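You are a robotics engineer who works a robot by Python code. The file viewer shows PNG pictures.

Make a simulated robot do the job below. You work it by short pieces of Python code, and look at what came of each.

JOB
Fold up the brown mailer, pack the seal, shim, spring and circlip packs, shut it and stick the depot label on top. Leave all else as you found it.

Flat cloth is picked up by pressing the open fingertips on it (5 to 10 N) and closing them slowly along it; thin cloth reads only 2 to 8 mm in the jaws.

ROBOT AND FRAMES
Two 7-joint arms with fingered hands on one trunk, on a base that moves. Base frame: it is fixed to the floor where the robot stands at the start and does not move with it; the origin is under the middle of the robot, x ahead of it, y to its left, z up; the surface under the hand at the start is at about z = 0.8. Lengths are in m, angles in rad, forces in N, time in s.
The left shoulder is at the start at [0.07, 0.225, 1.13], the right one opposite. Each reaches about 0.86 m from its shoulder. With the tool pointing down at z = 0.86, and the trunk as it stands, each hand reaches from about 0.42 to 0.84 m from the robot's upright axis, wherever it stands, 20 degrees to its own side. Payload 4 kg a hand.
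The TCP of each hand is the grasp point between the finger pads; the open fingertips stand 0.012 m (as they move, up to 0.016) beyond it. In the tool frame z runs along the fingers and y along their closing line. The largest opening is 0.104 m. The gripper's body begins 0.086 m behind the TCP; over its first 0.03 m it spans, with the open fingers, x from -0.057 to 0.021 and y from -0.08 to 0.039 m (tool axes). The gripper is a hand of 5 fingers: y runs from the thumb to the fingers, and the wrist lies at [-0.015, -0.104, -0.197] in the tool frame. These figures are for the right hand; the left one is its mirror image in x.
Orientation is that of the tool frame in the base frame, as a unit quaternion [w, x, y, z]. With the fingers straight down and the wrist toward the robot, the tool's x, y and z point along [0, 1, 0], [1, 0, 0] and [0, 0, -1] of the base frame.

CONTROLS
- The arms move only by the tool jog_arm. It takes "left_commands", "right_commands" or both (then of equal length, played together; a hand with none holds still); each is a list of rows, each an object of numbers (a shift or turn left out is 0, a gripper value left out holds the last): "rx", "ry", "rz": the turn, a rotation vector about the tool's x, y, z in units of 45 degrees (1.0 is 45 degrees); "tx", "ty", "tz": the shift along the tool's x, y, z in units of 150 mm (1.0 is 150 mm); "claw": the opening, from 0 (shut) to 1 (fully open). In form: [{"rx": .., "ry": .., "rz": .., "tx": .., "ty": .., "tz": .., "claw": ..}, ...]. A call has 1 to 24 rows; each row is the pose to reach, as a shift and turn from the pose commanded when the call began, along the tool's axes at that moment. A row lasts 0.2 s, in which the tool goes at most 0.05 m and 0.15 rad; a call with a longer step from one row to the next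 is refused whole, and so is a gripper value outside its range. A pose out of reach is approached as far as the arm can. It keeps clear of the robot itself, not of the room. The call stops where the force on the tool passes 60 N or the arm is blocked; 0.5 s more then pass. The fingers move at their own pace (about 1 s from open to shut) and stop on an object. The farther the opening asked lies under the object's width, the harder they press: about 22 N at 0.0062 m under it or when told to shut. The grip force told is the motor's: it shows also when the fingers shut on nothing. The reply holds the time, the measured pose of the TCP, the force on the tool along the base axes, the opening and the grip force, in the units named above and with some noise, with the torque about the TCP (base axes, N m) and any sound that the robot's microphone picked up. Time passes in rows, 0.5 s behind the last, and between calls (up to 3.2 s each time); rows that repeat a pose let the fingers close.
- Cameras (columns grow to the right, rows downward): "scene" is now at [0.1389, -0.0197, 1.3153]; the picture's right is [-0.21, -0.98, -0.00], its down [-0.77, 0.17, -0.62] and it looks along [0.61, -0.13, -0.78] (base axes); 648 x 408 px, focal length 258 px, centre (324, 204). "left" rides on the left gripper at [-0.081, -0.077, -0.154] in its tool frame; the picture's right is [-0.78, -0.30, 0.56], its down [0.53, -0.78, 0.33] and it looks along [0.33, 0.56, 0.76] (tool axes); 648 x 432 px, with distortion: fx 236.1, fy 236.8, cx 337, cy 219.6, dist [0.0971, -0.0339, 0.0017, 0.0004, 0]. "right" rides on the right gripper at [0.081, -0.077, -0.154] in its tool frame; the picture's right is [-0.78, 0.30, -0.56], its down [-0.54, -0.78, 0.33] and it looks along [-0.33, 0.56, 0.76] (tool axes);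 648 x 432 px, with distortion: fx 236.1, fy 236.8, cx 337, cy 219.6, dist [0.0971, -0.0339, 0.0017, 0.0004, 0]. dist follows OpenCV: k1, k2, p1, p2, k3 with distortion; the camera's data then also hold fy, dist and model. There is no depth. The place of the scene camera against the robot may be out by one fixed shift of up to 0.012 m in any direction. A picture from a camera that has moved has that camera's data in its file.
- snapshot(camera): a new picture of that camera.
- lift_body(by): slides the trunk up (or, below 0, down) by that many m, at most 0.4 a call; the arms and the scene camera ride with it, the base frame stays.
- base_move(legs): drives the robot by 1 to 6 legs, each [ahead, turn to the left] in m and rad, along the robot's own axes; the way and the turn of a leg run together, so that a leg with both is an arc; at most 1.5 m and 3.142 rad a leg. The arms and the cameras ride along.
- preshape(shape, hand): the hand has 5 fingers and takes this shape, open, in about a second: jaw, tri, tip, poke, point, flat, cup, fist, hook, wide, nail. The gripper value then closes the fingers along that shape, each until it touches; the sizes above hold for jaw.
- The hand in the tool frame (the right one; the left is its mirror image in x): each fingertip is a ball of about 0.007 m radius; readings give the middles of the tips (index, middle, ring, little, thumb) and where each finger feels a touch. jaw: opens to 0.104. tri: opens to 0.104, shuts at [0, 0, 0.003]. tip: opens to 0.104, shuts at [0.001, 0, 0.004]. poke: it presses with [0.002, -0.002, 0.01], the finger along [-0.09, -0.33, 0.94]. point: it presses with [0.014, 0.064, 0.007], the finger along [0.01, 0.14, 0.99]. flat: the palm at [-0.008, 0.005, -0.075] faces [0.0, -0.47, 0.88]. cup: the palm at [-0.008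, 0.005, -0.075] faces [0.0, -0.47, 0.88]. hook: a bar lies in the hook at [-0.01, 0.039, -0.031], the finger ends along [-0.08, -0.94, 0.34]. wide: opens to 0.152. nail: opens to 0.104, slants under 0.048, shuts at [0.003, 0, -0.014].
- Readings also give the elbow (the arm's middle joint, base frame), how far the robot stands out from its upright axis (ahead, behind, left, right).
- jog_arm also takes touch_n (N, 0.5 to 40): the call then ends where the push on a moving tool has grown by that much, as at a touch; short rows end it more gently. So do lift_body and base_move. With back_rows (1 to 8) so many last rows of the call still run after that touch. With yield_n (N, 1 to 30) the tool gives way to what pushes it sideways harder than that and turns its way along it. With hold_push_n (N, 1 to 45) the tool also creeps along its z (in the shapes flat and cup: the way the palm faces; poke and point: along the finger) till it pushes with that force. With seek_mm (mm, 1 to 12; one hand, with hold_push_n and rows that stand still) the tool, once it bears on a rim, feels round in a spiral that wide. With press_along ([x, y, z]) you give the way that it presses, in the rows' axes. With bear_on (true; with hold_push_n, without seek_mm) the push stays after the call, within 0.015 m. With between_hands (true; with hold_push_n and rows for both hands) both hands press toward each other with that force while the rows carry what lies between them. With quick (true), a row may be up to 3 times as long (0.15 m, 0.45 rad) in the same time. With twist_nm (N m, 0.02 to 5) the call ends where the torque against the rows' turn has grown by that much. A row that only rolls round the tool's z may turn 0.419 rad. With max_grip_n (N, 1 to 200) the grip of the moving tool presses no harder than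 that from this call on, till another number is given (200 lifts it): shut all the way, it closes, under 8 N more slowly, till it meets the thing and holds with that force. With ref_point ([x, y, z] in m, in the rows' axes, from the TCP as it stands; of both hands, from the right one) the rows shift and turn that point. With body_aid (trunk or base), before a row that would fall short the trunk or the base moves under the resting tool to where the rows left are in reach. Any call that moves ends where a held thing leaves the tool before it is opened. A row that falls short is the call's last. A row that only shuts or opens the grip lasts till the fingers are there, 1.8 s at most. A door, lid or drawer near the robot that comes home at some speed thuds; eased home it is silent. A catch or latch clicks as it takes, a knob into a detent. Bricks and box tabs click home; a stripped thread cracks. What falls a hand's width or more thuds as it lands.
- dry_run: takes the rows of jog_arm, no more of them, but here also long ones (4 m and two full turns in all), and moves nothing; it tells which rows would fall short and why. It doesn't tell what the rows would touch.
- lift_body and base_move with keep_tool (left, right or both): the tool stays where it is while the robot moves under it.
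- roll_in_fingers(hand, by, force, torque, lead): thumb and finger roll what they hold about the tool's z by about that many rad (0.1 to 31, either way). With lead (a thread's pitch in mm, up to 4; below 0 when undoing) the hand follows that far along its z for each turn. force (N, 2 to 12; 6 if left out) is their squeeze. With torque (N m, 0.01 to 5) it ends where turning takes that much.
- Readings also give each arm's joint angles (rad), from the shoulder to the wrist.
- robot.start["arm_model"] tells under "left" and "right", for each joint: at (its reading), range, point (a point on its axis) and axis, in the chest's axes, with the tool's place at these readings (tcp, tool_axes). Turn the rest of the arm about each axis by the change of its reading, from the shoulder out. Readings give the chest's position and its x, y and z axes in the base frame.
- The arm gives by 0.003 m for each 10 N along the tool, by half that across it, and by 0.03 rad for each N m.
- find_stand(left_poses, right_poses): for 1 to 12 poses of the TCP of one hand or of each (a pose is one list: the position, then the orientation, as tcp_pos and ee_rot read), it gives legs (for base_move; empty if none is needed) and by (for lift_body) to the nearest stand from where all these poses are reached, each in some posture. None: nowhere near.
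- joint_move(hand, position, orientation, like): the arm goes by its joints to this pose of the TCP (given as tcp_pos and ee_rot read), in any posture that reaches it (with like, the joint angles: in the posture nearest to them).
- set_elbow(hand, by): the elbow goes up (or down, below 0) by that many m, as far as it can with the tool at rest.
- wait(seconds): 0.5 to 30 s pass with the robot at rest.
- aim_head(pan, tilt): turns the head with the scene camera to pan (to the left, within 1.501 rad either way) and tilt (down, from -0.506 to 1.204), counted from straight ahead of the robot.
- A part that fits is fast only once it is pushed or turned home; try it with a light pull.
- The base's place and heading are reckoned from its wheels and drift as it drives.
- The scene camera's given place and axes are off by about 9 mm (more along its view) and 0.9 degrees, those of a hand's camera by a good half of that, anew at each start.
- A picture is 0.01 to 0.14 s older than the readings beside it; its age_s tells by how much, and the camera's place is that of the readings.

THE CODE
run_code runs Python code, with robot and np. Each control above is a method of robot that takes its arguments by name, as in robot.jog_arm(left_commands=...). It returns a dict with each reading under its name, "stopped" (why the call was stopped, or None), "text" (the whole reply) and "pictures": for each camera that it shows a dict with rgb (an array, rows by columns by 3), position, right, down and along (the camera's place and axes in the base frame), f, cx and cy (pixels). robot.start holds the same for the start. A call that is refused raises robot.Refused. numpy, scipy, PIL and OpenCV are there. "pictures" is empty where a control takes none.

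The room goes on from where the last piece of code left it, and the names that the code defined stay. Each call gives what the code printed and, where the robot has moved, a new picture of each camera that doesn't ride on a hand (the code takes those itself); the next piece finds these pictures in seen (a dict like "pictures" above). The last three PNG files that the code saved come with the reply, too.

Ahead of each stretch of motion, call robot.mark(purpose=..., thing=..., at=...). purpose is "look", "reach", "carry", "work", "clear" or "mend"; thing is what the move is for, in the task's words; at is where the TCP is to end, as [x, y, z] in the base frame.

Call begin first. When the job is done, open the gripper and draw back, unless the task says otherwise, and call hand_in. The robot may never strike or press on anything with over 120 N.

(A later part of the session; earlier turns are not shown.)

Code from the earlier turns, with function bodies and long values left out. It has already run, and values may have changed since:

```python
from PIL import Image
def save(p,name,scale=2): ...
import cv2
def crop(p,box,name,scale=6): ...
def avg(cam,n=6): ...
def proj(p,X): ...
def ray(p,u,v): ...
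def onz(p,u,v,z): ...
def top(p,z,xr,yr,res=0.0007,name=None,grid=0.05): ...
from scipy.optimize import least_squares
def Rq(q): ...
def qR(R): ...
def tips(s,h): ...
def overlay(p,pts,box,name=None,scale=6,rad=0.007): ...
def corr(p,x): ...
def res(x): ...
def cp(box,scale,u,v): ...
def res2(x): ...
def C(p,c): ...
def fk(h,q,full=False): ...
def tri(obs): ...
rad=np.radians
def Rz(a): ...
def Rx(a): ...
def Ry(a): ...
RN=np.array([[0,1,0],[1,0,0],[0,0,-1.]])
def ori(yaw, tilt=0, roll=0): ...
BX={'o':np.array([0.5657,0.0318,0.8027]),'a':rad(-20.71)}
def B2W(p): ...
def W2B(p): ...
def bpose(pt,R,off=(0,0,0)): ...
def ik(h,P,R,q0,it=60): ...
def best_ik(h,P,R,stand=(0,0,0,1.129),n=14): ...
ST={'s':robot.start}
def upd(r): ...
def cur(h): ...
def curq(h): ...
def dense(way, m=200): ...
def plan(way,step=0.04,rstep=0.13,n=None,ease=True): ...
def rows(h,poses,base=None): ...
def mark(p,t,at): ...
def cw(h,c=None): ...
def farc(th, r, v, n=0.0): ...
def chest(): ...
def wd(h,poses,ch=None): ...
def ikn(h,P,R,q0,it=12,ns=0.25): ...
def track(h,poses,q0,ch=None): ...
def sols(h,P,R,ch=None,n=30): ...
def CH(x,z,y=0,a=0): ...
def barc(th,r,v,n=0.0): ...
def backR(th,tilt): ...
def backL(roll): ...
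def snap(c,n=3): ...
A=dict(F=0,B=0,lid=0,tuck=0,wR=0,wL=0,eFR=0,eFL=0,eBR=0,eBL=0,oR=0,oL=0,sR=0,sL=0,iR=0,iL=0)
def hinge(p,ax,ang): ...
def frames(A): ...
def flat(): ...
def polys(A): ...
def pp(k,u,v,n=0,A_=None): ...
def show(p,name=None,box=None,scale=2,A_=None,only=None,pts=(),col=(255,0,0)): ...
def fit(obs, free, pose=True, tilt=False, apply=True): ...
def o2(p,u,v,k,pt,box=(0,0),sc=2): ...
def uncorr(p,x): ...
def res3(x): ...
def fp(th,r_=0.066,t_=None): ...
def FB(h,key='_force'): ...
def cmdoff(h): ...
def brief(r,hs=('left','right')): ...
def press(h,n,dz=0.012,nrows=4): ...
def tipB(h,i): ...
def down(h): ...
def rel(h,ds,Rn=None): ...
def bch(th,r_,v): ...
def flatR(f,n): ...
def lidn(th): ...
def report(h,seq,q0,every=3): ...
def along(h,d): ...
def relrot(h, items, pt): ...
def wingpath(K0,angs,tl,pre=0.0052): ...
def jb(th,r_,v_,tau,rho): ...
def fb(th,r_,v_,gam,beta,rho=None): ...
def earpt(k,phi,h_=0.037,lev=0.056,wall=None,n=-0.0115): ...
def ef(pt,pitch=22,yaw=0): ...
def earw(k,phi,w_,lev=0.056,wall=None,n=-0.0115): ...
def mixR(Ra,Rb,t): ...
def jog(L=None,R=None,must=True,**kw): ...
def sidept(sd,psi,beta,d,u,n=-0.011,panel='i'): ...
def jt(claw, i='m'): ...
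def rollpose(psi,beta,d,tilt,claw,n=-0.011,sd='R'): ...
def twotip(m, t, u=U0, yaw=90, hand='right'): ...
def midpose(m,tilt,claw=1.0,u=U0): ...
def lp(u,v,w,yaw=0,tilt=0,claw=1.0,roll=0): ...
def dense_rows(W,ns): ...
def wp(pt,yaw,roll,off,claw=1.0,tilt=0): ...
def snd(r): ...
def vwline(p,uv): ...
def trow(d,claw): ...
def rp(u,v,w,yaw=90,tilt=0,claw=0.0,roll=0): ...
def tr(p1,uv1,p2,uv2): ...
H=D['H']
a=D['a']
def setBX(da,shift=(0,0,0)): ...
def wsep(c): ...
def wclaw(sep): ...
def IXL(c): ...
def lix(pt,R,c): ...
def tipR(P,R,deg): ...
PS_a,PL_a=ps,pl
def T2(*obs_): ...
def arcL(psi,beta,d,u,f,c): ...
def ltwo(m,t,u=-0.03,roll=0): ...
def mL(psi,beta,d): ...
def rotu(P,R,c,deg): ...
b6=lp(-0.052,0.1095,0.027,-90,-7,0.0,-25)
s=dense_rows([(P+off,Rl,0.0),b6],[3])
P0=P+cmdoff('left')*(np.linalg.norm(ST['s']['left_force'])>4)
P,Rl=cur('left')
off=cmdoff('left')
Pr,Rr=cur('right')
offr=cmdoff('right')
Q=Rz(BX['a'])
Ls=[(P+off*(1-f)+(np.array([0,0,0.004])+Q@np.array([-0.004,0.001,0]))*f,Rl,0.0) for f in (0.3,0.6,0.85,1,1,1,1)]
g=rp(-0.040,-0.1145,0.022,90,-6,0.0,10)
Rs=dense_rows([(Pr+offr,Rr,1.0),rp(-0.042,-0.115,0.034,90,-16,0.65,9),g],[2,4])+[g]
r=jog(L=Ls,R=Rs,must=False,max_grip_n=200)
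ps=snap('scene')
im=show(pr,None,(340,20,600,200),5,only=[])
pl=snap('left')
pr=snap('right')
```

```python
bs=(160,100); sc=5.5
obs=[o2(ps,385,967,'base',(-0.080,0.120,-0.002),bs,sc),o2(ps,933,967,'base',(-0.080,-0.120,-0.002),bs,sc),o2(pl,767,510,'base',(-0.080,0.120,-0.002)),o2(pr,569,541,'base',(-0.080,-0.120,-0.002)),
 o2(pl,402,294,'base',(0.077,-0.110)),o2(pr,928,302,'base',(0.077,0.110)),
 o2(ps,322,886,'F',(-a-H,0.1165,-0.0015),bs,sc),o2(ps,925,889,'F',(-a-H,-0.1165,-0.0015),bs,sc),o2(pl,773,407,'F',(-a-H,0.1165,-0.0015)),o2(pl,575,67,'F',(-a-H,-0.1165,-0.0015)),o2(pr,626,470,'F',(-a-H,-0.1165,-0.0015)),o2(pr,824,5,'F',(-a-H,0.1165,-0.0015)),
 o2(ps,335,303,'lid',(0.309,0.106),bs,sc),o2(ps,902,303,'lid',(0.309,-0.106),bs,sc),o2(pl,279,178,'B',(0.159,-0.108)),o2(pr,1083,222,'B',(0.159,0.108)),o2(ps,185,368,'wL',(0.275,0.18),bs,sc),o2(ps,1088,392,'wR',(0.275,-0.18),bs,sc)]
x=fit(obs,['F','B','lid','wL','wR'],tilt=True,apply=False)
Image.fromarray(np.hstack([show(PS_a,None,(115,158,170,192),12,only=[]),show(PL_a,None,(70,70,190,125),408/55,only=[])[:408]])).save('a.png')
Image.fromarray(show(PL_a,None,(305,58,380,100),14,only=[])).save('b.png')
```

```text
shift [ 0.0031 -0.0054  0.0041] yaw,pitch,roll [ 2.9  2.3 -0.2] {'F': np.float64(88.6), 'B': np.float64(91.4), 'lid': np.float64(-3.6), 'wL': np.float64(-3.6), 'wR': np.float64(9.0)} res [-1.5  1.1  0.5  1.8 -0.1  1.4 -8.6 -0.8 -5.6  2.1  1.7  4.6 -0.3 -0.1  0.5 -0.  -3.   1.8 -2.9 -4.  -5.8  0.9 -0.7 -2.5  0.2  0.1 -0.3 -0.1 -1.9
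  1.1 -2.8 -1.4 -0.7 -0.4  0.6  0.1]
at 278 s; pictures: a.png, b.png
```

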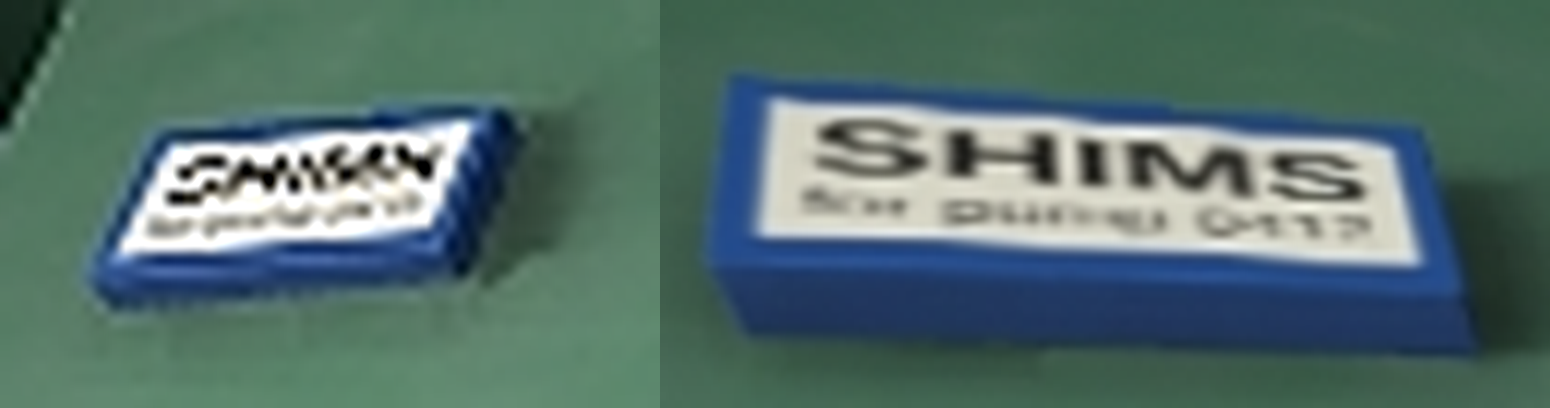

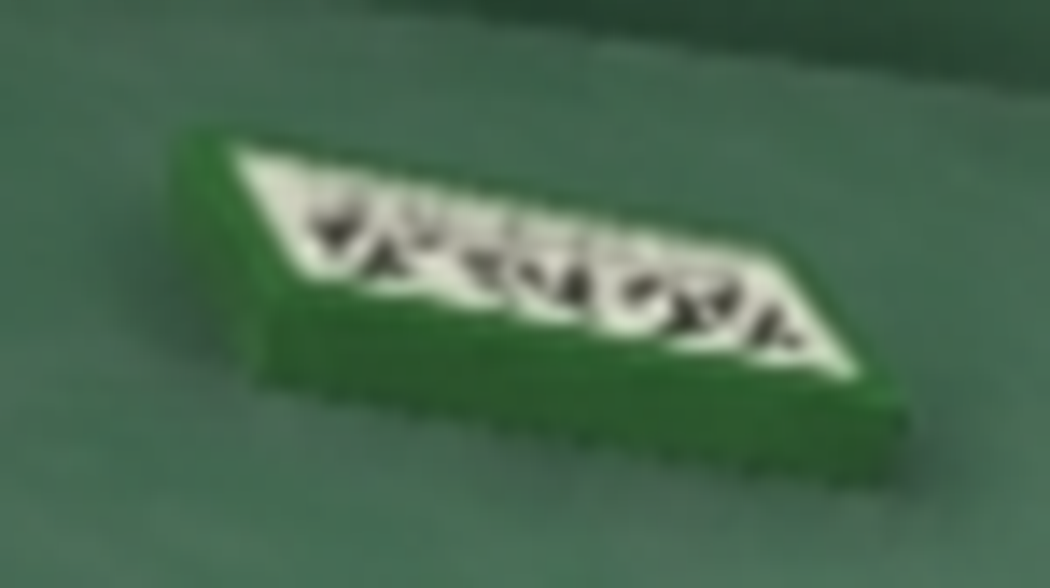

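```python
PK={}
def pcorner(x,sx,sy,t): return np.array([x[0],x[1],0.800+t*x[5]])+Rz(x[2])@np.array([sx*x[4]/2,sy*x[3]/2,0])
def pfit(name,obs,x0):
    # x: cx,cy,yaw,L(along y),W(along x),h ; obs (p,u,v,box,scale,(sx,sy,top))
    def r(x): return np.r_[np.concatenate([proj(p,pcorner(x,*k))-cp(b,sc,u+.5,v+.5) for p,u,v,b,sc,k in obs]),(x[3:]-np.array(x0[3:]))*30]
    f=least_squares(r,np.array(x0,float),x_scale=[.001,.001,.01,.001,.001,.001]); PK[name]=f.x
    print(name,f.x[:2].round(4),'yaw',np.degrees(f.x[2]).round(1),'LWH',f.x[3:].round(4),'res',f.fun[:-3].round(1)); return f.x
def pshow(p,name,box,sc):
    im=show(p,None,box,sc,only=[]).copy(); x=PK[name]
    for t in (0,1):
        X=np.array([pcorner(x,sx,sy,t) for sx,sy in ((1,1),(1,-1),(-1,-1),(-1,1))]); uv=(proj(p,X)+0.5-np.array(box[:2]))*sc-0.5
        cv2.polylines(im,[(uv*16).round().astype(np.int32)],True,(255,0,255),1,cv2.LINE_AA,4)
    return im
b1=(115,158);b2=(70,70);s2=408/55
pfit('shims',[(PS_a,160,128,b1,12,(1,1,1)),(PS_a,505,102,b1,12,(1,-1,1)),(PS_a,445,245,b1,12,(-1,-1,1)),(PS_a,88,268,b1,12,(-1,1,1)),(PS_a,108,312,b1,12,(-1,1,0)),(PS_a,465,282,b1,12,(-1,-1,0)),
 (PL_a,730-660,73,b2,s2,(1,1,1)),(PL_a,1422-660,128,b2,s2,(1,-1,1)),(PL_a,1462-660,293,b2,s2,(-1,-1,1)),(PL_a,707-660,262,b2,s2,(-1,1,1)),(PL_a,745-660,333,b2,s2,(-1,1,0)),(PL_a,1478-660,357,b2,s2,(-1,-1,0))],(0.9,0.44,0,0.095,0.055,0.018))
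b3=(305,58)
pfit('seals',[(PL_a,172,122,b3,14,(1,1,1)),(PL_a,790,238,b3,14,(1,-1,1)),(PL_a,912,408,b3,14,(-1,-1,1)),(PL_a,262,292,b3,14,(-1,1,1)),(PL_a,258,383,b3,14,(-1,1,0)),(PL_a,888,490,b3,14,(-1,-1,0)),
 (ps,460,17,(170,130),6,(1,1,1)),(ps,640,22,(170,130),6,(1,-1,1))],(1.0,0.04,0,0.105,0.06,0.018))
Image.fromarray(np.hstack([show(ps,None,(540,190,590,240),12,only=[]),show(PS_a,None,(540,190,590,240),12,only=[])])).save('a.png')
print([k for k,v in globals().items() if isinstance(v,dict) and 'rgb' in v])
show(robot.start['pictures']['scene'],'b.png',(100,120,620,300),2.5,only=[])
```

```text
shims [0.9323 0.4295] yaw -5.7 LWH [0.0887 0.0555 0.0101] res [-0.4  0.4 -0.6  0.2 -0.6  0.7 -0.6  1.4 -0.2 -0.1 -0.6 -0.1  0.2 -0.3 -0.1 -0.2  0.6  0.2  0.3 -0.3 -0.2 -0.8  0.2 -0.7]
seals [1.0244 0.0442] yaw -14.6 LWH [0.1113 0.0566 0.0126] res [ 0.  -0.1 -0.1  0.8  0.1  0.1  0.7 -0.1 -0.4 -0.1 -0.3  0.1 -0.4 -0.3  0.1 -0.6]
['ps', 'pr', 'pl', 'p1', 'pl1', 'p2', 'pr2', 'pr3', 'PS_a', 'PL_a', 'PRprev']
at 278 s; pictures: a.png, b.png
```

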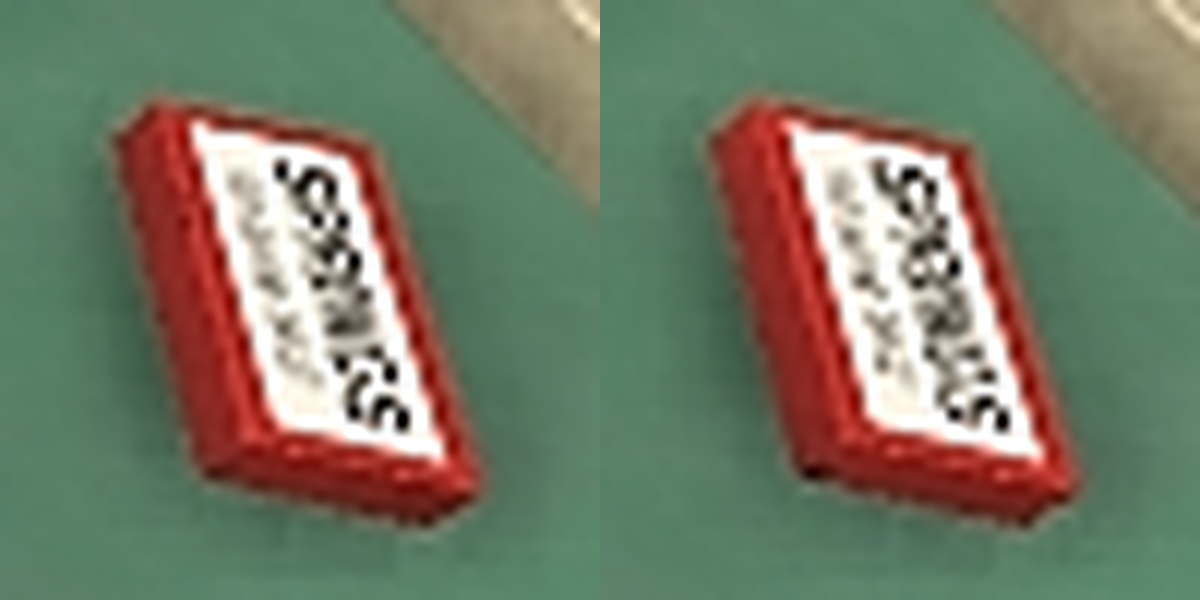

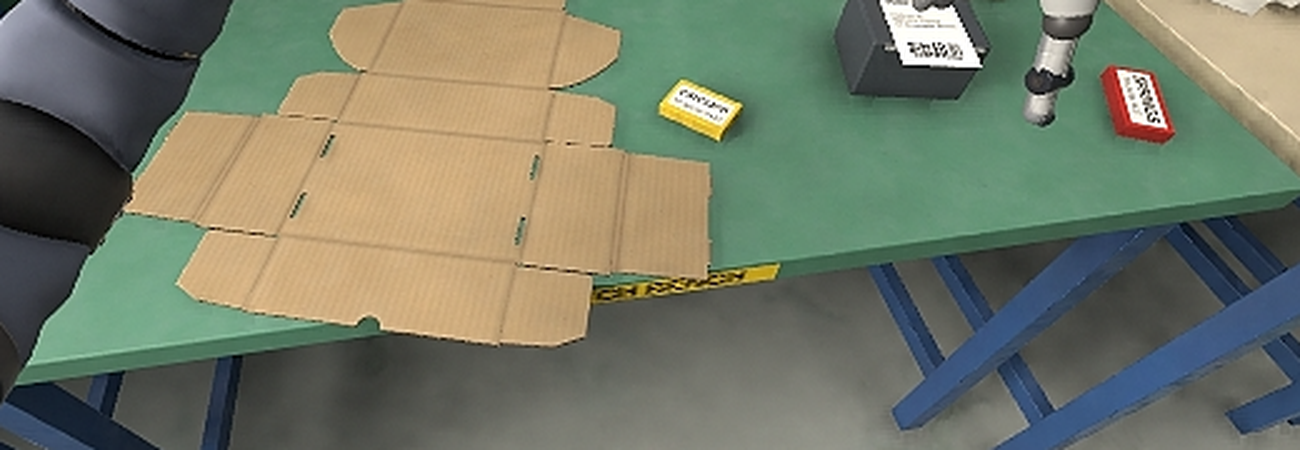

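```python
b4=(540,190)
pfit('springs',[(ps,160,97,b4,12,(-1,1,1)),(ps,378,142,b4,12,(1,1,1)),(ps,487,492,b4,12,(1,-1,1)),(ps,245,442,b4,12,(-1,-1,1)),(ps,113,140,b4,12,(-1,1,0)),(ps,200,474,b4,12,(-1,-1,0)),(ps,432,525,b4,12,(1,-1,0))],(0.5,-0.75,-1.57,0.09,0.055,0.014))
P0s=C(robot.start['pictures']['scene'],'scene'); b5=(100,120)
pfit('circlips',[(P0s,681,80,b5,2.5,(1,1,1)),(P0s,742,105,b5,2.5,(1,-1,1)),(P0s,722,133,b5,2.5,(-1,-1,1)),(P0s,659,105,b5,2.5,(-1,1,1)),(P0s,718,140,b5,2.5,(-1,-1,0)),(P0s,661,112,b5,2.5,(-1,1,0))],(0.6,-0.277,-0.6,0.075,0.05,0.014))
Image.fromarray(np.hstack([pshow(P0s,'circlips',(355,142,405,182),14),pshow(ps,'springs',(540,195,590,235),14)])).save('a.png')
print(ST['s']['stands out'])
for nm,(yw,tl,ro) in (('seals',(-20,20,-12)),('seals',(-15,30,-5)),('shims',(-5,20,0)),('shims',(5,30,0))):
    R_=Rz(rad(yw))@Rx(rad(ro))@Ry(-rad(tl))@RN; P_=np.r_[PK[nm][:2],0.812]; wr=P_+R_@np.array([0.015,-0.104,-0.197])
    print(nm,wr.round(3),[[round(np.linalg.norm(wr-np.array([0.193+d,0.225,z])),3) for d in (0,0.1,0.15,0.2)] for z in (1.22,1.13)])
```

```text
springs [ 0.5062 -0.7496] yaw -120.5 LWH [0.0999 0.0456 0.0152] res [-0.2  0.1 -0.1  0.2 -0.   0.   0.2 -0.4  0.1 -0.2 -0.1  0.   0.1  0.3]
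circlips [ 0.6052 -0.2819] yaw -47.0 LWH [0.0739 0.0497 0.0109] res [ 0.3 -0.  -0.2  0.2 -0.3 -0.2  0.4  0.   0.5 -0.1 -0.8  0.1]
[0.619, 0.27, 0.435, 0.433]
seals [0.885 0.144 0.955] [[np.float64(0.745), np.float64(0.654), np.float64(0.609), np.float64(0.565)], [np.float64(0.718), np.float64(0.623), np.float64(0.575), np.float64(0.528)]]
seals [0.849 0.117 0.929] [[np.float64(0.726), np.float64(0.637), np.float64(0.593), np.float64(0.551)], [np.float64(0.694), np.float64(0.601), np.float64(0.555), np.float64(0.51)]]
shims [0.769 0.459 0.962] [[np.float64(0.673), np.float64(0.59), np.float64(0.551), np.float64(0.513)], [np.float64(0.644), np.float64(0.557), np.float64(0.514), np.float64(0.474)]]
shims [0.743 0.428 0.931] [[np.float64(0.654), np.float64(0.572), np.float64(0.534), np.float64(0.498)], [np.float64(0.619), np.float64(0.533), np.float64(0.491), np.float64(0.451)]]
at 278 s; pictures: a.png
```

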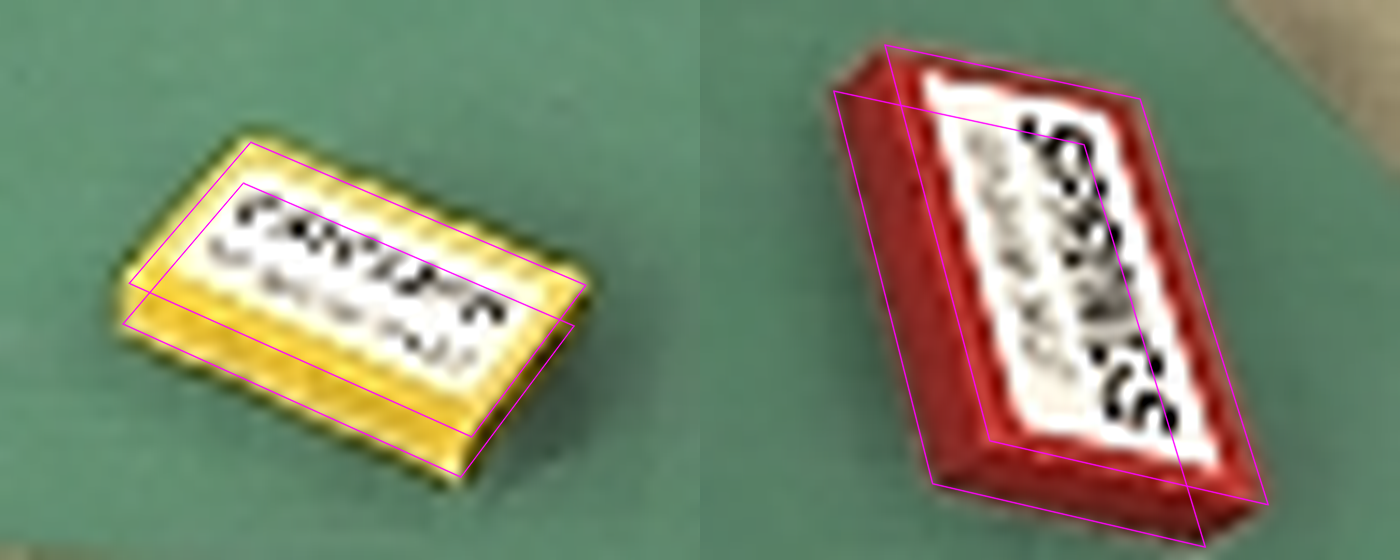

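```python
BX['o']=BX['o']+np.array([x[0],x[1],0]); BX['a']+=x[2]; A.update(F=89,B=91,lid=-3,wL=3,wR=9)
def WR(yaw,tilt=0,roll=0): return Rz(rad(yaw))@Rx(rad(roll))@Ry(-rad(tilt))@RN
Pl,Rl=cur('left'); Pl=Pl+cmdoff('left'); Pr,Rr=cur('right')
dv=np.array([0.0,-0.042,0]); up_=np.array([0,0,1.])
sh=[(0.08,0.003),(0.35,0.005),(0.7,0.004),(0.95,-0.001),(1,-0.005)]
Ls=[(Pl+dv*f+up_*(h_+0.001),Rl,0.0) for f,h_ in sh]; Rs=[(Pr+dv*f+up_*h_,Rr,0.0) for f,h_ in sh]
Ls+=[(Ls[-1][0],Rl,0.22)]; Rs+=[(Rs[-1][0],Rr,0.32)]
BX['o']=BX['o']+dv
print(W2B(Ls[-1][0]),W2B(Rs[-1][0]))
Lk=[Ls[-1],lp(-0.055,0.110,0.065,-90,-3,0.24,-17),lp(-0.052,0.118,0.115,-84,0,0.28,-10),(np.array([0.60,0.24,0.95]),WR(-62),0.4),(np.array([0.66,0.33,0.95]),WR(-25),0.5)]
Rk=[Rs[-1],rp(-0.045,-0.114,0.065,90,-3,0.34,8),rp(-0.048,-0.12,0.115,84,0,0.4,4),(np.array([0.47,-0.27,0.955]),WR(38),0.55),(np.array([0.46,-0.40,0.965]),WR(-8),0.7)]
L2=plan(Lk,step=0.04,rstep=0.14,n=16); R2=plan(Rk,step=0.04,rstep=0.14,n=16)
T=report('left',Ls+L2,ST['s']['left_joint angles'],4); T=report('right',Rs+R2,ST['s']['right_joint angles'],4)
print(jog(L=Ls+L2,R=Rs+R2,dry=True)['text'][:200])
print(onz(ps,93,125,0.9),onz(ps,0,262,0.9),onz(ps,134,131,0.8),onz(ps,28,350,0.8))
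```

```text
[-0.0506  0.1188  0.0216] [-0.0487 -0.1075  0.0172]
0 [ 0.79  0.48 -0.92  1.32  1.56 -1.74 -1.01] err 0.000 m 0.27 [0.41 0.36 1.02] 0.53
4 [ 0.92  0.46 -1.18  1.29  1.7  -1.57 -0.98] err 0.000 m 0.44 [0.44 0.36 1.04] 0.54
8 [ 1.01  0.68 -1.19  1.68  1.75 -1.35 -0.81] err 0.000 m 0.66 [0.42 0.42 1.08] 0.46
12 [ 1.02  1.   -1.12  1.9   1.69 -1.13 -0.58] err 0.000 m 0.61 [0.36 0.49 1.13] 0.4
16 [ 0.97  1.22 -1.08  1.91  1.57 -0.94 -0.35] err 0.000 m 0.60 [0.3  0.53 1.16] 0.4
20 [ 0.97  1.25 -1.08  1.84  1.33 -0.89  0.08] err 0.000 m 0.67 [0.3  0.53 1.16] 0.42
21 [ 0.98  1.25 -1.08  1.83  1.29 -0.9   0.14] err 0.000 m 0.68 [0.3  0.53 1.16] 0.42
0 [ 0.38  0.49 -0.65  1.92  1.06 -1.51 -0.43] err 0.000 m 0.49 [ 0.31 -0.37  0.95] 0.4
4 [ 0.43  0.68 -0.75  1.91  1.2  -1.37 -0.46] err 0.000 m 0.60 [ 0.31 -0.42  0.99] 0.4
8 [ 0.51  0.86 -0.71  2.14  1.31 -1.27 -0.33] err 0.000 m 0.37 [ 0.31 -0.47  1.03] 0.34
12 [ 0.23  1.4  -0.48  2.43  1.24 -0.91  0.1 ] err 0.000 m 0.08 [ 0.22 -0.55  1.16] 0.26
16 [ 0.32  1.94 -0.81  2.48  0.9  -0.45  0.77] err 0.000 m 0.03 [ 0.17 -0.54  1.32] 0.25
20 [ 0.6   2.01 -1.1   2.48  0.73 -0.62  1.2 ] err 0.000 m 0.04 [ 0.13 -0.53  1.33] 0.25
21 [ 0.63  2.   -1.12  2.48  0.72 -0.65  1.24] err 0.000 m 0.04 [ 0.12 -0.53  1.32] 0.25
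22 rows: every row is in reach
every row is in reach
left fingertips at the last pose, as now bent (base frame): [[0.668, 0.319, 0.945], [0.675, 0.335, 0.946], [0.682, 0.35, 0.949], [0.691, 0.362, 0.962], [0.652, 0.33, 0.948]]
righ
[1.0902 0.5493 0.9   ] [0.6182 0.5889 0.9   ] [1.1848 0.5024 0.8   ] [0.4594 0.5524 0.8   ]
at 278 s; pictures: scene
```

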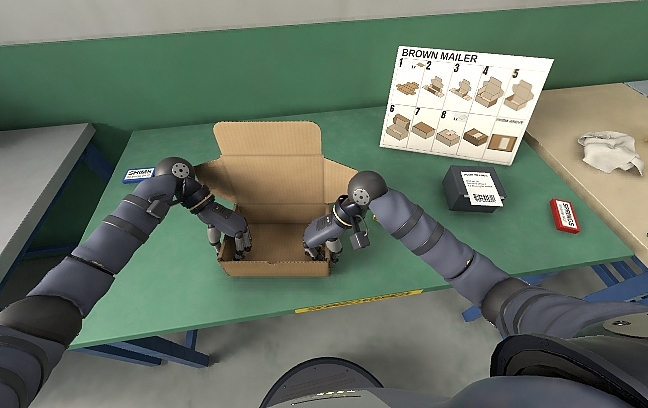

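```python
Lk=[Ls[-1],lp(-0.053,0.118,0.065,-90,-3,0.24,-18),lp(-0.052,0.122,0.112,-86,0,0.28,-12),lp(-0.045,0.17,0.135,-76,0,0.33,-6)]
Rk=[Rs[-1],rp(-0.046,-0.109,0.065,90,-3,0.34,8),rp(-0.046,-0.113,0.108,87,0,0.4,5),rp(-0.02,-0.165,0.122,78,0,0.45,2)]
L2=plan(Lk,step=0.04,rstep=0.14,n=6,ease=False); R2=plan(Rk,step=0.04,rstep=0.14,n=6,ease=False)
print(jog(L=Ls+L2,R=Rs+R2,dry=True)['text'][:60])
mark('carry','brown mailer: set it down flat',Ls[-1][0])
r=jog(L=Ls,R=Rs,must=False); snd(r)
mark('clear','brown mailer',L2[-1][0])
r=jog(L=L2,R=R2,must=False); snd(r)
ps=snap('scene');pl=snap('left');pr=snap('right')
show(ps,'s.png',(160,100,400,300),5.5,only=['base','F','B'])
show(pl,'l.png',None,2,only=[]); show(pr,'r.png',None,2,only=[])
```

```text
12 rows: every row is in reach
every row is in reach
left fingertips at the last pose, as n
t 280.7 stopped: 
  left W [0.5584 0.0982 0.8286] B [-0.0464  0.117   0.0253] FB [-2.  -1.6 10.6] w 0.033 q [ 0.76  0.36 -0.85  1.29  1.45 -1.77 -0.97] elb [0.42 0.33 1.  ]
  right W [ 0.505  -0.1207  0.8189] B [-0.0494 -0.1083  0.0156] FB [ 0.1 -0.2  1.4] w 0.0338 q [ 0.29  0.53 -0.53  1.92  1.08 -1.54 -0.54] elb [ 0.29 -0.39  0.95]
  * right_touch [None, [-0.0153, 0.0211, 0.0121], None, None, None]
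SOUND: []
t 283.0 stopped: 
  left W [0.5759 0.1501 0.9363] B [-0.041   0.1715  0.133 ] FB [-0.7  0.2  0. ] w 0.0487 q [ 0.68  0.65 -0.58  1.79  1.48 -1.62 -0.72] elb [0.38 0.41 1.02]
  right W [ 0.5189 -0.1831  0.9264] B [-0.0218 -0.166   0.1231] FB [-0.3  0.4  0.4] w 0.0461 q [ 0.22  0.72 -0.21  2.21  1.21 -1.52 -0.41] elb [ 0.26 -0.44  0.98]
SOUND: []
at 283 s; pictures: scene, s.png, l.png, r.png
```

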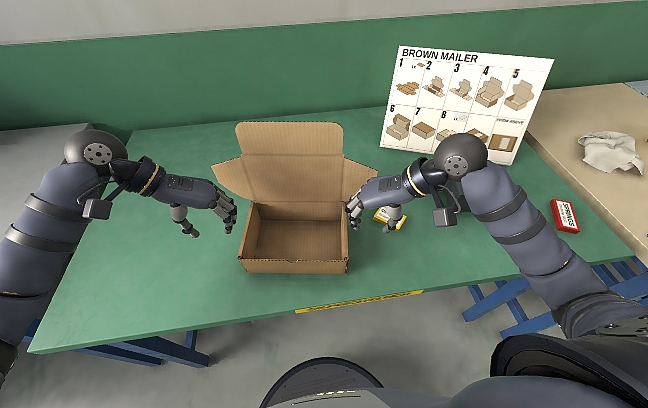

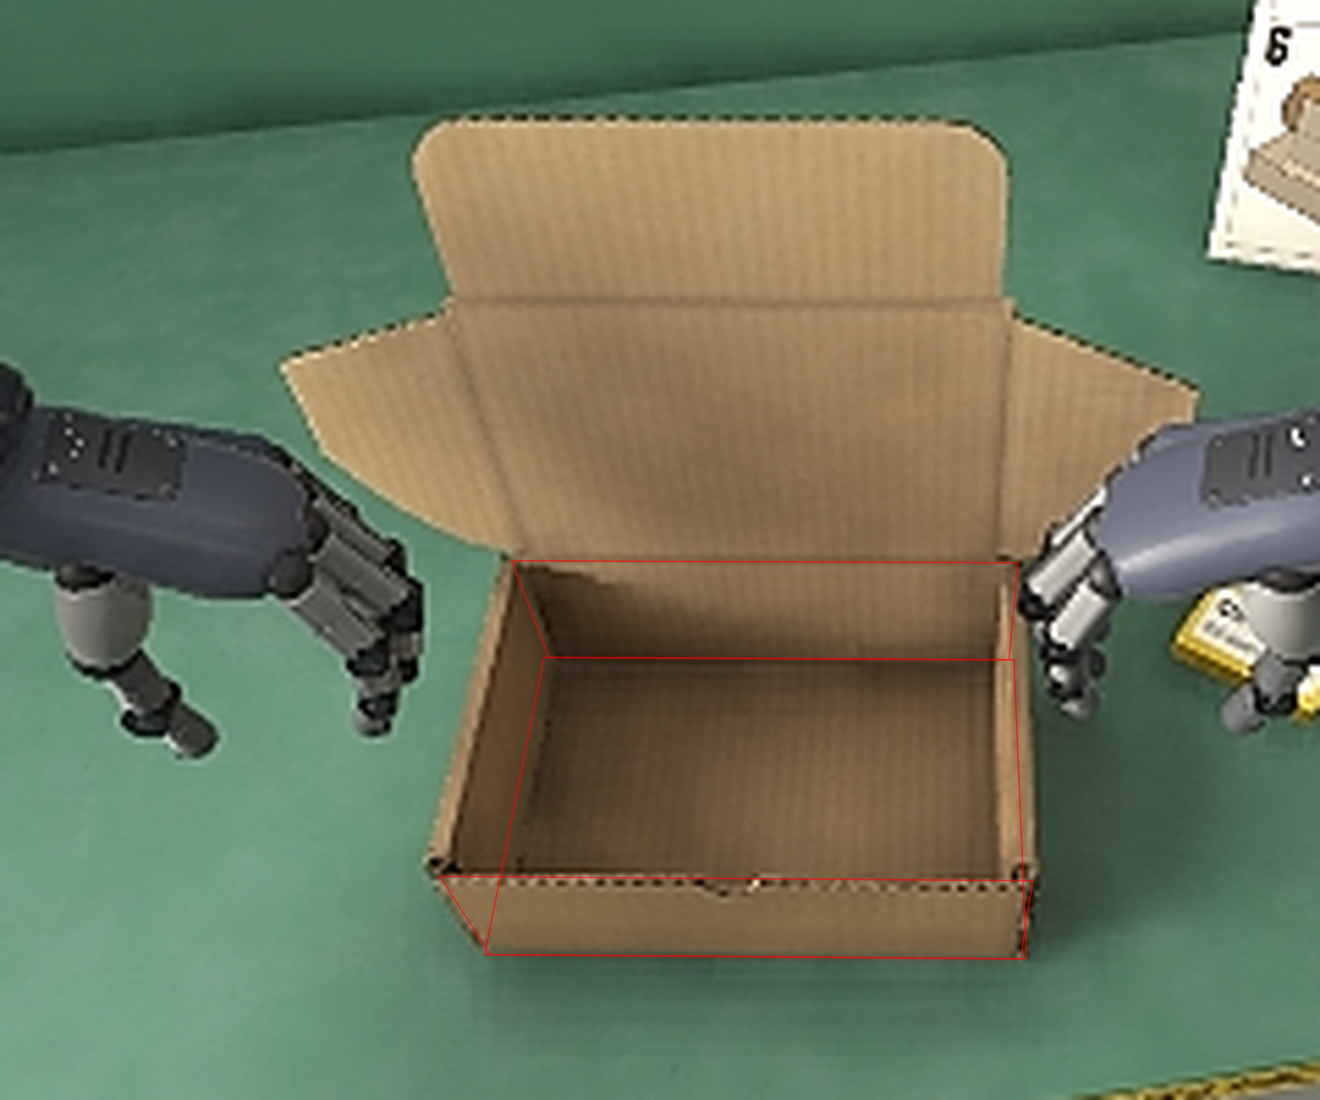

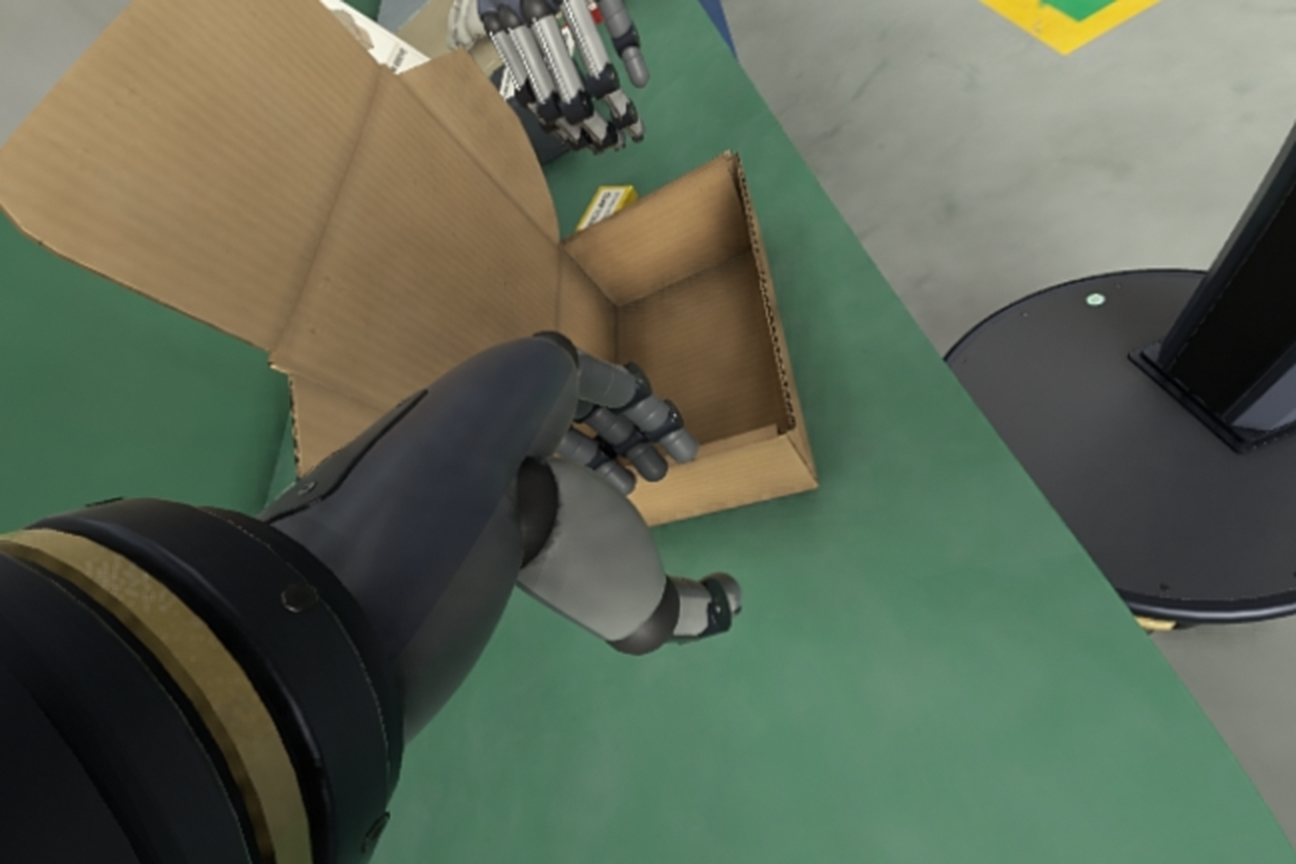

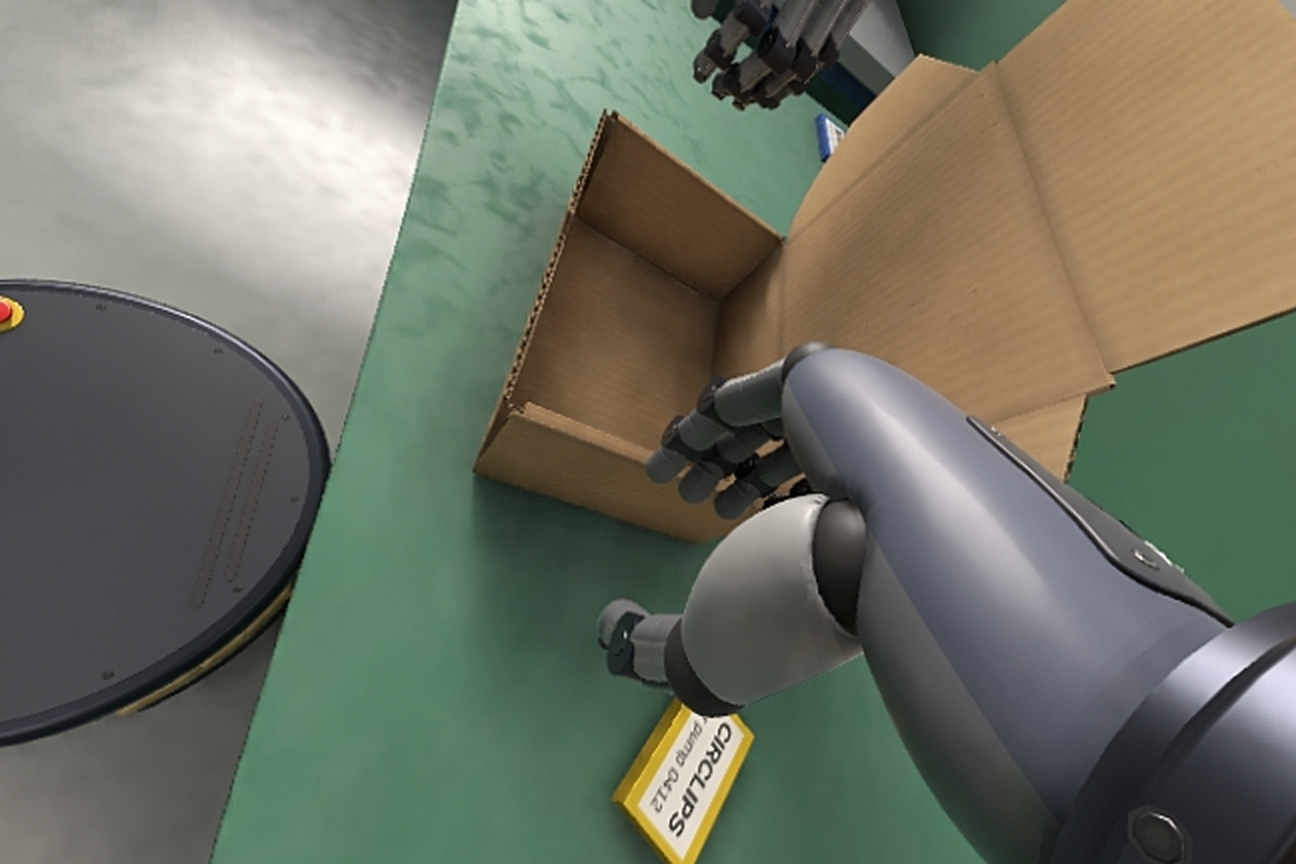

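```python
PS_b,PL_b,PR_b=ps,pl,pr
bs=(160,100); sc=5.5
obs=[o2(ps,484,957,'base',(-0.080,0.120,-0.002),bs,sc),o2(ps,1027,958,'base',(-0.080,-0.120,-0.002),bs,sc),o2(pl,817,486,'base',(-0.080,0.120,-0.002)),o2(pr,474,467,'base',(-0.080,-0.120,-0.002)),
 o2(pl,617,305,'base',(0.077,-0.110)),o2(pr,721,299,'base',(0.077,0.110)),o2(pr,579,217,'base',(-0.077,0.110)),
 o2(ps,436,878,'F',(-a-H,0.1165,-0.0015),bs,sc),o2(ps,1025,885,'F',(-a-H,-0.1165,-0.0015),bs,sc),o2(pl,793,427,'F',(-a-H,0.1165,-0.0015)),o2(pl,736,155,'F',(-a-H,-0.1165,-0.0015)),o2(pr,508,403,'F',(-a-H,-0.1165,-0.0015)),o2(pr,607,113,'F',(-a-H,0.1165,-0.0015)),
 o2(ps,445,299,'lid',(0.309,0.106),bs,sc),o2(ps,1013,299,'lid',(0.309,-0.106),bs,sc),o2(pr,1114,380,'lid',(0.309,-0.106)),o2(pr,994,62,'lid',(0.309,0.106)),o2(pl,270,360,'lid',(0.309,0.106)),o2(pl,560,243,'B',(0.159,-0.108)),o2(pr,785,240,'B',(0.159,0.108)),o2(ps,279,362,'wL',(0.275,0.18),bs,sc),o2(ps,1198,386,'wR',(0.275,-0.18),bs,sc),o2(pr,919,56,'wL',(0.275,0.18)),o2(pl,465,50,'wR',(0.275,-0.18))]
x=fit(obs,['F','B','lid','wL','wR']); print(BX, B2W(pp('wL',0.275,0.18)),B2W(pp('wR',0.275,-0.18)))
Lk=[cw('left',0.33),(np.array([0.61,0.25,0.945]),WR(-62),0.42),(np.array([0.67,0.32,0.94]),WR(-32),0.5),(np.array([0.71,0.33,0.93]),WR(-15),0.56)]
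Rk=[cw('right',0.45),(np.array([0.53,-0.30,0.93]),WR(32),0.55),(np.array([0.51,-0.46,0.935]),WR(-15),0.65),(np.array([0.42,-0.62,0.93]),WR(-65),0.72),(np.array([0.31,-0.715,0.92]),WR(-108),0.75)]
R2=plan(Rk,step=0.04,rstep=0.142); L2=plan(Lk,step=0.04,rstep=0.14,n=14)
print(len(R2)); T=report('left',L2,ST['s']['left_joint angles'],4); T=report('right',R2,ST['s']['right_joint angles'],4)
print(jog(L=L2,R=R2,dry=True)['text'][:200])
```

```text
shift [0.0036 0.0008 0.    ] yaw,pitch,roll [-0.2 -0.   0. ] {'F': np.float64(87.0), 'B': np.float64(93.3), 'lid': np.float64(-5.5), 'wL': np.float64(-1.7), 'wR': np.float64(7.8)} res [-1.2 -0.9 -0.2  0.   0.3  1.5 -1.5  3.  -4.3  2.4  1.1  3.6 -4.5 -2.1 -0.8 -0.1  0.9 -0.2 -0.9  1.7 -1.6 -1.8 -1.2  1.1 -0.3 -1.7 -0.1  0.5 -0.6
  0.9 -4.1  0.9 -1.4  0.2 -1.3  0.4 -0.6  3.4 -1.5  3.3  0.5  0.6 -0.3  0.8 -0.6  0.7 -3.2 -1. ]
{'o': array([ 0.581 , -0.0255,  0.8033]), 'a': np.float64(-0.229427458357103)} [0.7    0.1315 1.    ] [ 0.6063 -0.2155  1.0005]
23
0 [ 0.69  0.72 -0.61  1.81  1.52 -1.55 -0.7 ] err 0.000 m 0.45 [0.37 0.43 1.03] 0.43
4 [ 0.61  1.01 -0.57  1.88  1.49 -1.25 -0.54] err 0.000 m 0.63 [0.31 0.5  1.08] 0.41
8 [ 0.61  1.08 -0.58  1.8   1.36 -1.11 -0.26] err 0.000 m 0.71 [0.3  0.51 1.09] 0.43
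12 [ 0.69  1.   -0.65  1.71  1.05 -1.1   0.17] err 0.000 m 0.81 [0.33 0.5  1.08] 0.45
13 [ 0.71  0.98 -0.67  1.69  1.01 -1.11  0.22] err 0.000 m 0.82 [0.33 0.49 1.08] 0.45
0 [ 0.19  0.79 -0.19  2.22  1.22 -1.45 -0.35] err 0.000 m 0.29 [ 0.25 -0.46  0.99] 0.32
4 [-0.2   1.02  0.16  2.26  1.1  -1.21  0.01] err 0.000 m 0.25 [ 0.18 -0.51  1.05] 0.31
8 [-0.45  0.92  0.52  2.25  0.89 -1.28  0.32] err 0.000 m 0.27 [ 0.12 -0.49  1.04] 0.31
12 [-0.5   0.81  0.71  2.17  0.67 -1.43  0.58] err 0.000 m 0.34 [ 0.1  -0.47  1.02] 0.33
16 [-0.52  0.73  0.87  2.06  0.47 -1.57  0.81] err 0.000 m 0.43 [ 0.09 -0.46  1.01] 0.36
20 [-0.5   0.7   0.98  1.9   0.29 -1.73  1.06] err 0.000 m 0.28 [ 0.09 -0.45  1.  ] 0.4
22 [-0.49  0.7   1.02  1.83  0.23 -1.78  1.14] err 0.000 m 0.23 [ 0.09 -0.45  1.  ] 0.42
23 rows: every row is in reach
every row is in reach
left fingertips at the last pose, as now bent (base frame): [[0.738, 0.315, 0.927], [0.743, 0.331, 0.927], [0.748, 0.346, 0.931], [0.754, 0.36, 0.943], [0.677, 0.337, 0.928]]
rig
at 283 s; pictures: scene
```

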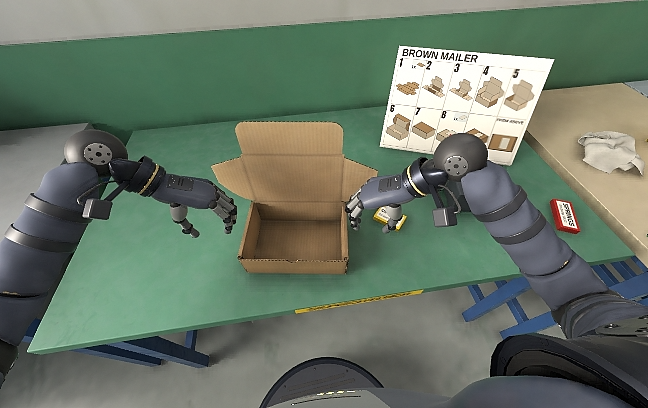

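```python
mark('reach','seal pack (left hand), spring pack (right hand)',L2[-1][0])
r=jog(L=L2,R=R2,must=False); snd(r)
if not r.get('stopped'):
    mark('reach','seal pack',L2[-1][0]+[0.21,0,0])
    r=upd(robot.base_move(legs=[[0.21,0.0]])); brief(r); snd(r); print(ST['s']['robot x, y, heading'],ST['s']['chest position'])
ps=snap('scene');pl=snap('left');pr=snap('right')
show(ps,'s.png',None,2,only=['base','F','B','lid','wL','wR'])
show(pl,'l.png',None,2,only=[]); show(pr,'r.png',None,2,only=[])
```

```text
t 288.8 stopped: 
  left W [0.7094 0.3274 0.9316] B [0.0448 0.3728 0.1283] FB [-0.2  0.1  0.6] w 0.0842 q [ 0.56  0.81 -0.36  1.69  0.89 -1.28  0.1 ] elb [0.33 0.46 1.03]
  right W [ 0.3084 -0.7127  0.9208] B [-0.1091 -0.7312  0.1175] FB [0.1 0.1 0.4] w 0.0773 q [-0.29  0.61  1.06  1.84  0.05 -1.81  0.95] elb [ 0.12 -0.43  0.97]
SOUND: []
t 291.0 stopped: 
  left W [0.9193 0.3264 0.9315] B [0.2495 0.4196 0.1282] FB [-0.   0.2  0.4] w 0.0843 q [ 0.56  0.81 -0.36  1.69  0.89 -1.28  0.1 ] elb [0.54 0.46 1.03]
  right W [ 0.5174 -0.7134  0.9205] B [ 0.0946 -0.6844  0.1172] FB [ 0.6  0.1 -0.1] w 0.0774 q [-0.29  0.61  1.06  1.84  0.05 -1.81  0.95] elb [ 0.33 -0.43  0.97]
SOUND: []
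[0.3314, -0.0021, -0.002] [0.3304, 0.0013, 1.2202]
at 291 s; pictures: scene, s.png, l.png, r.png
```

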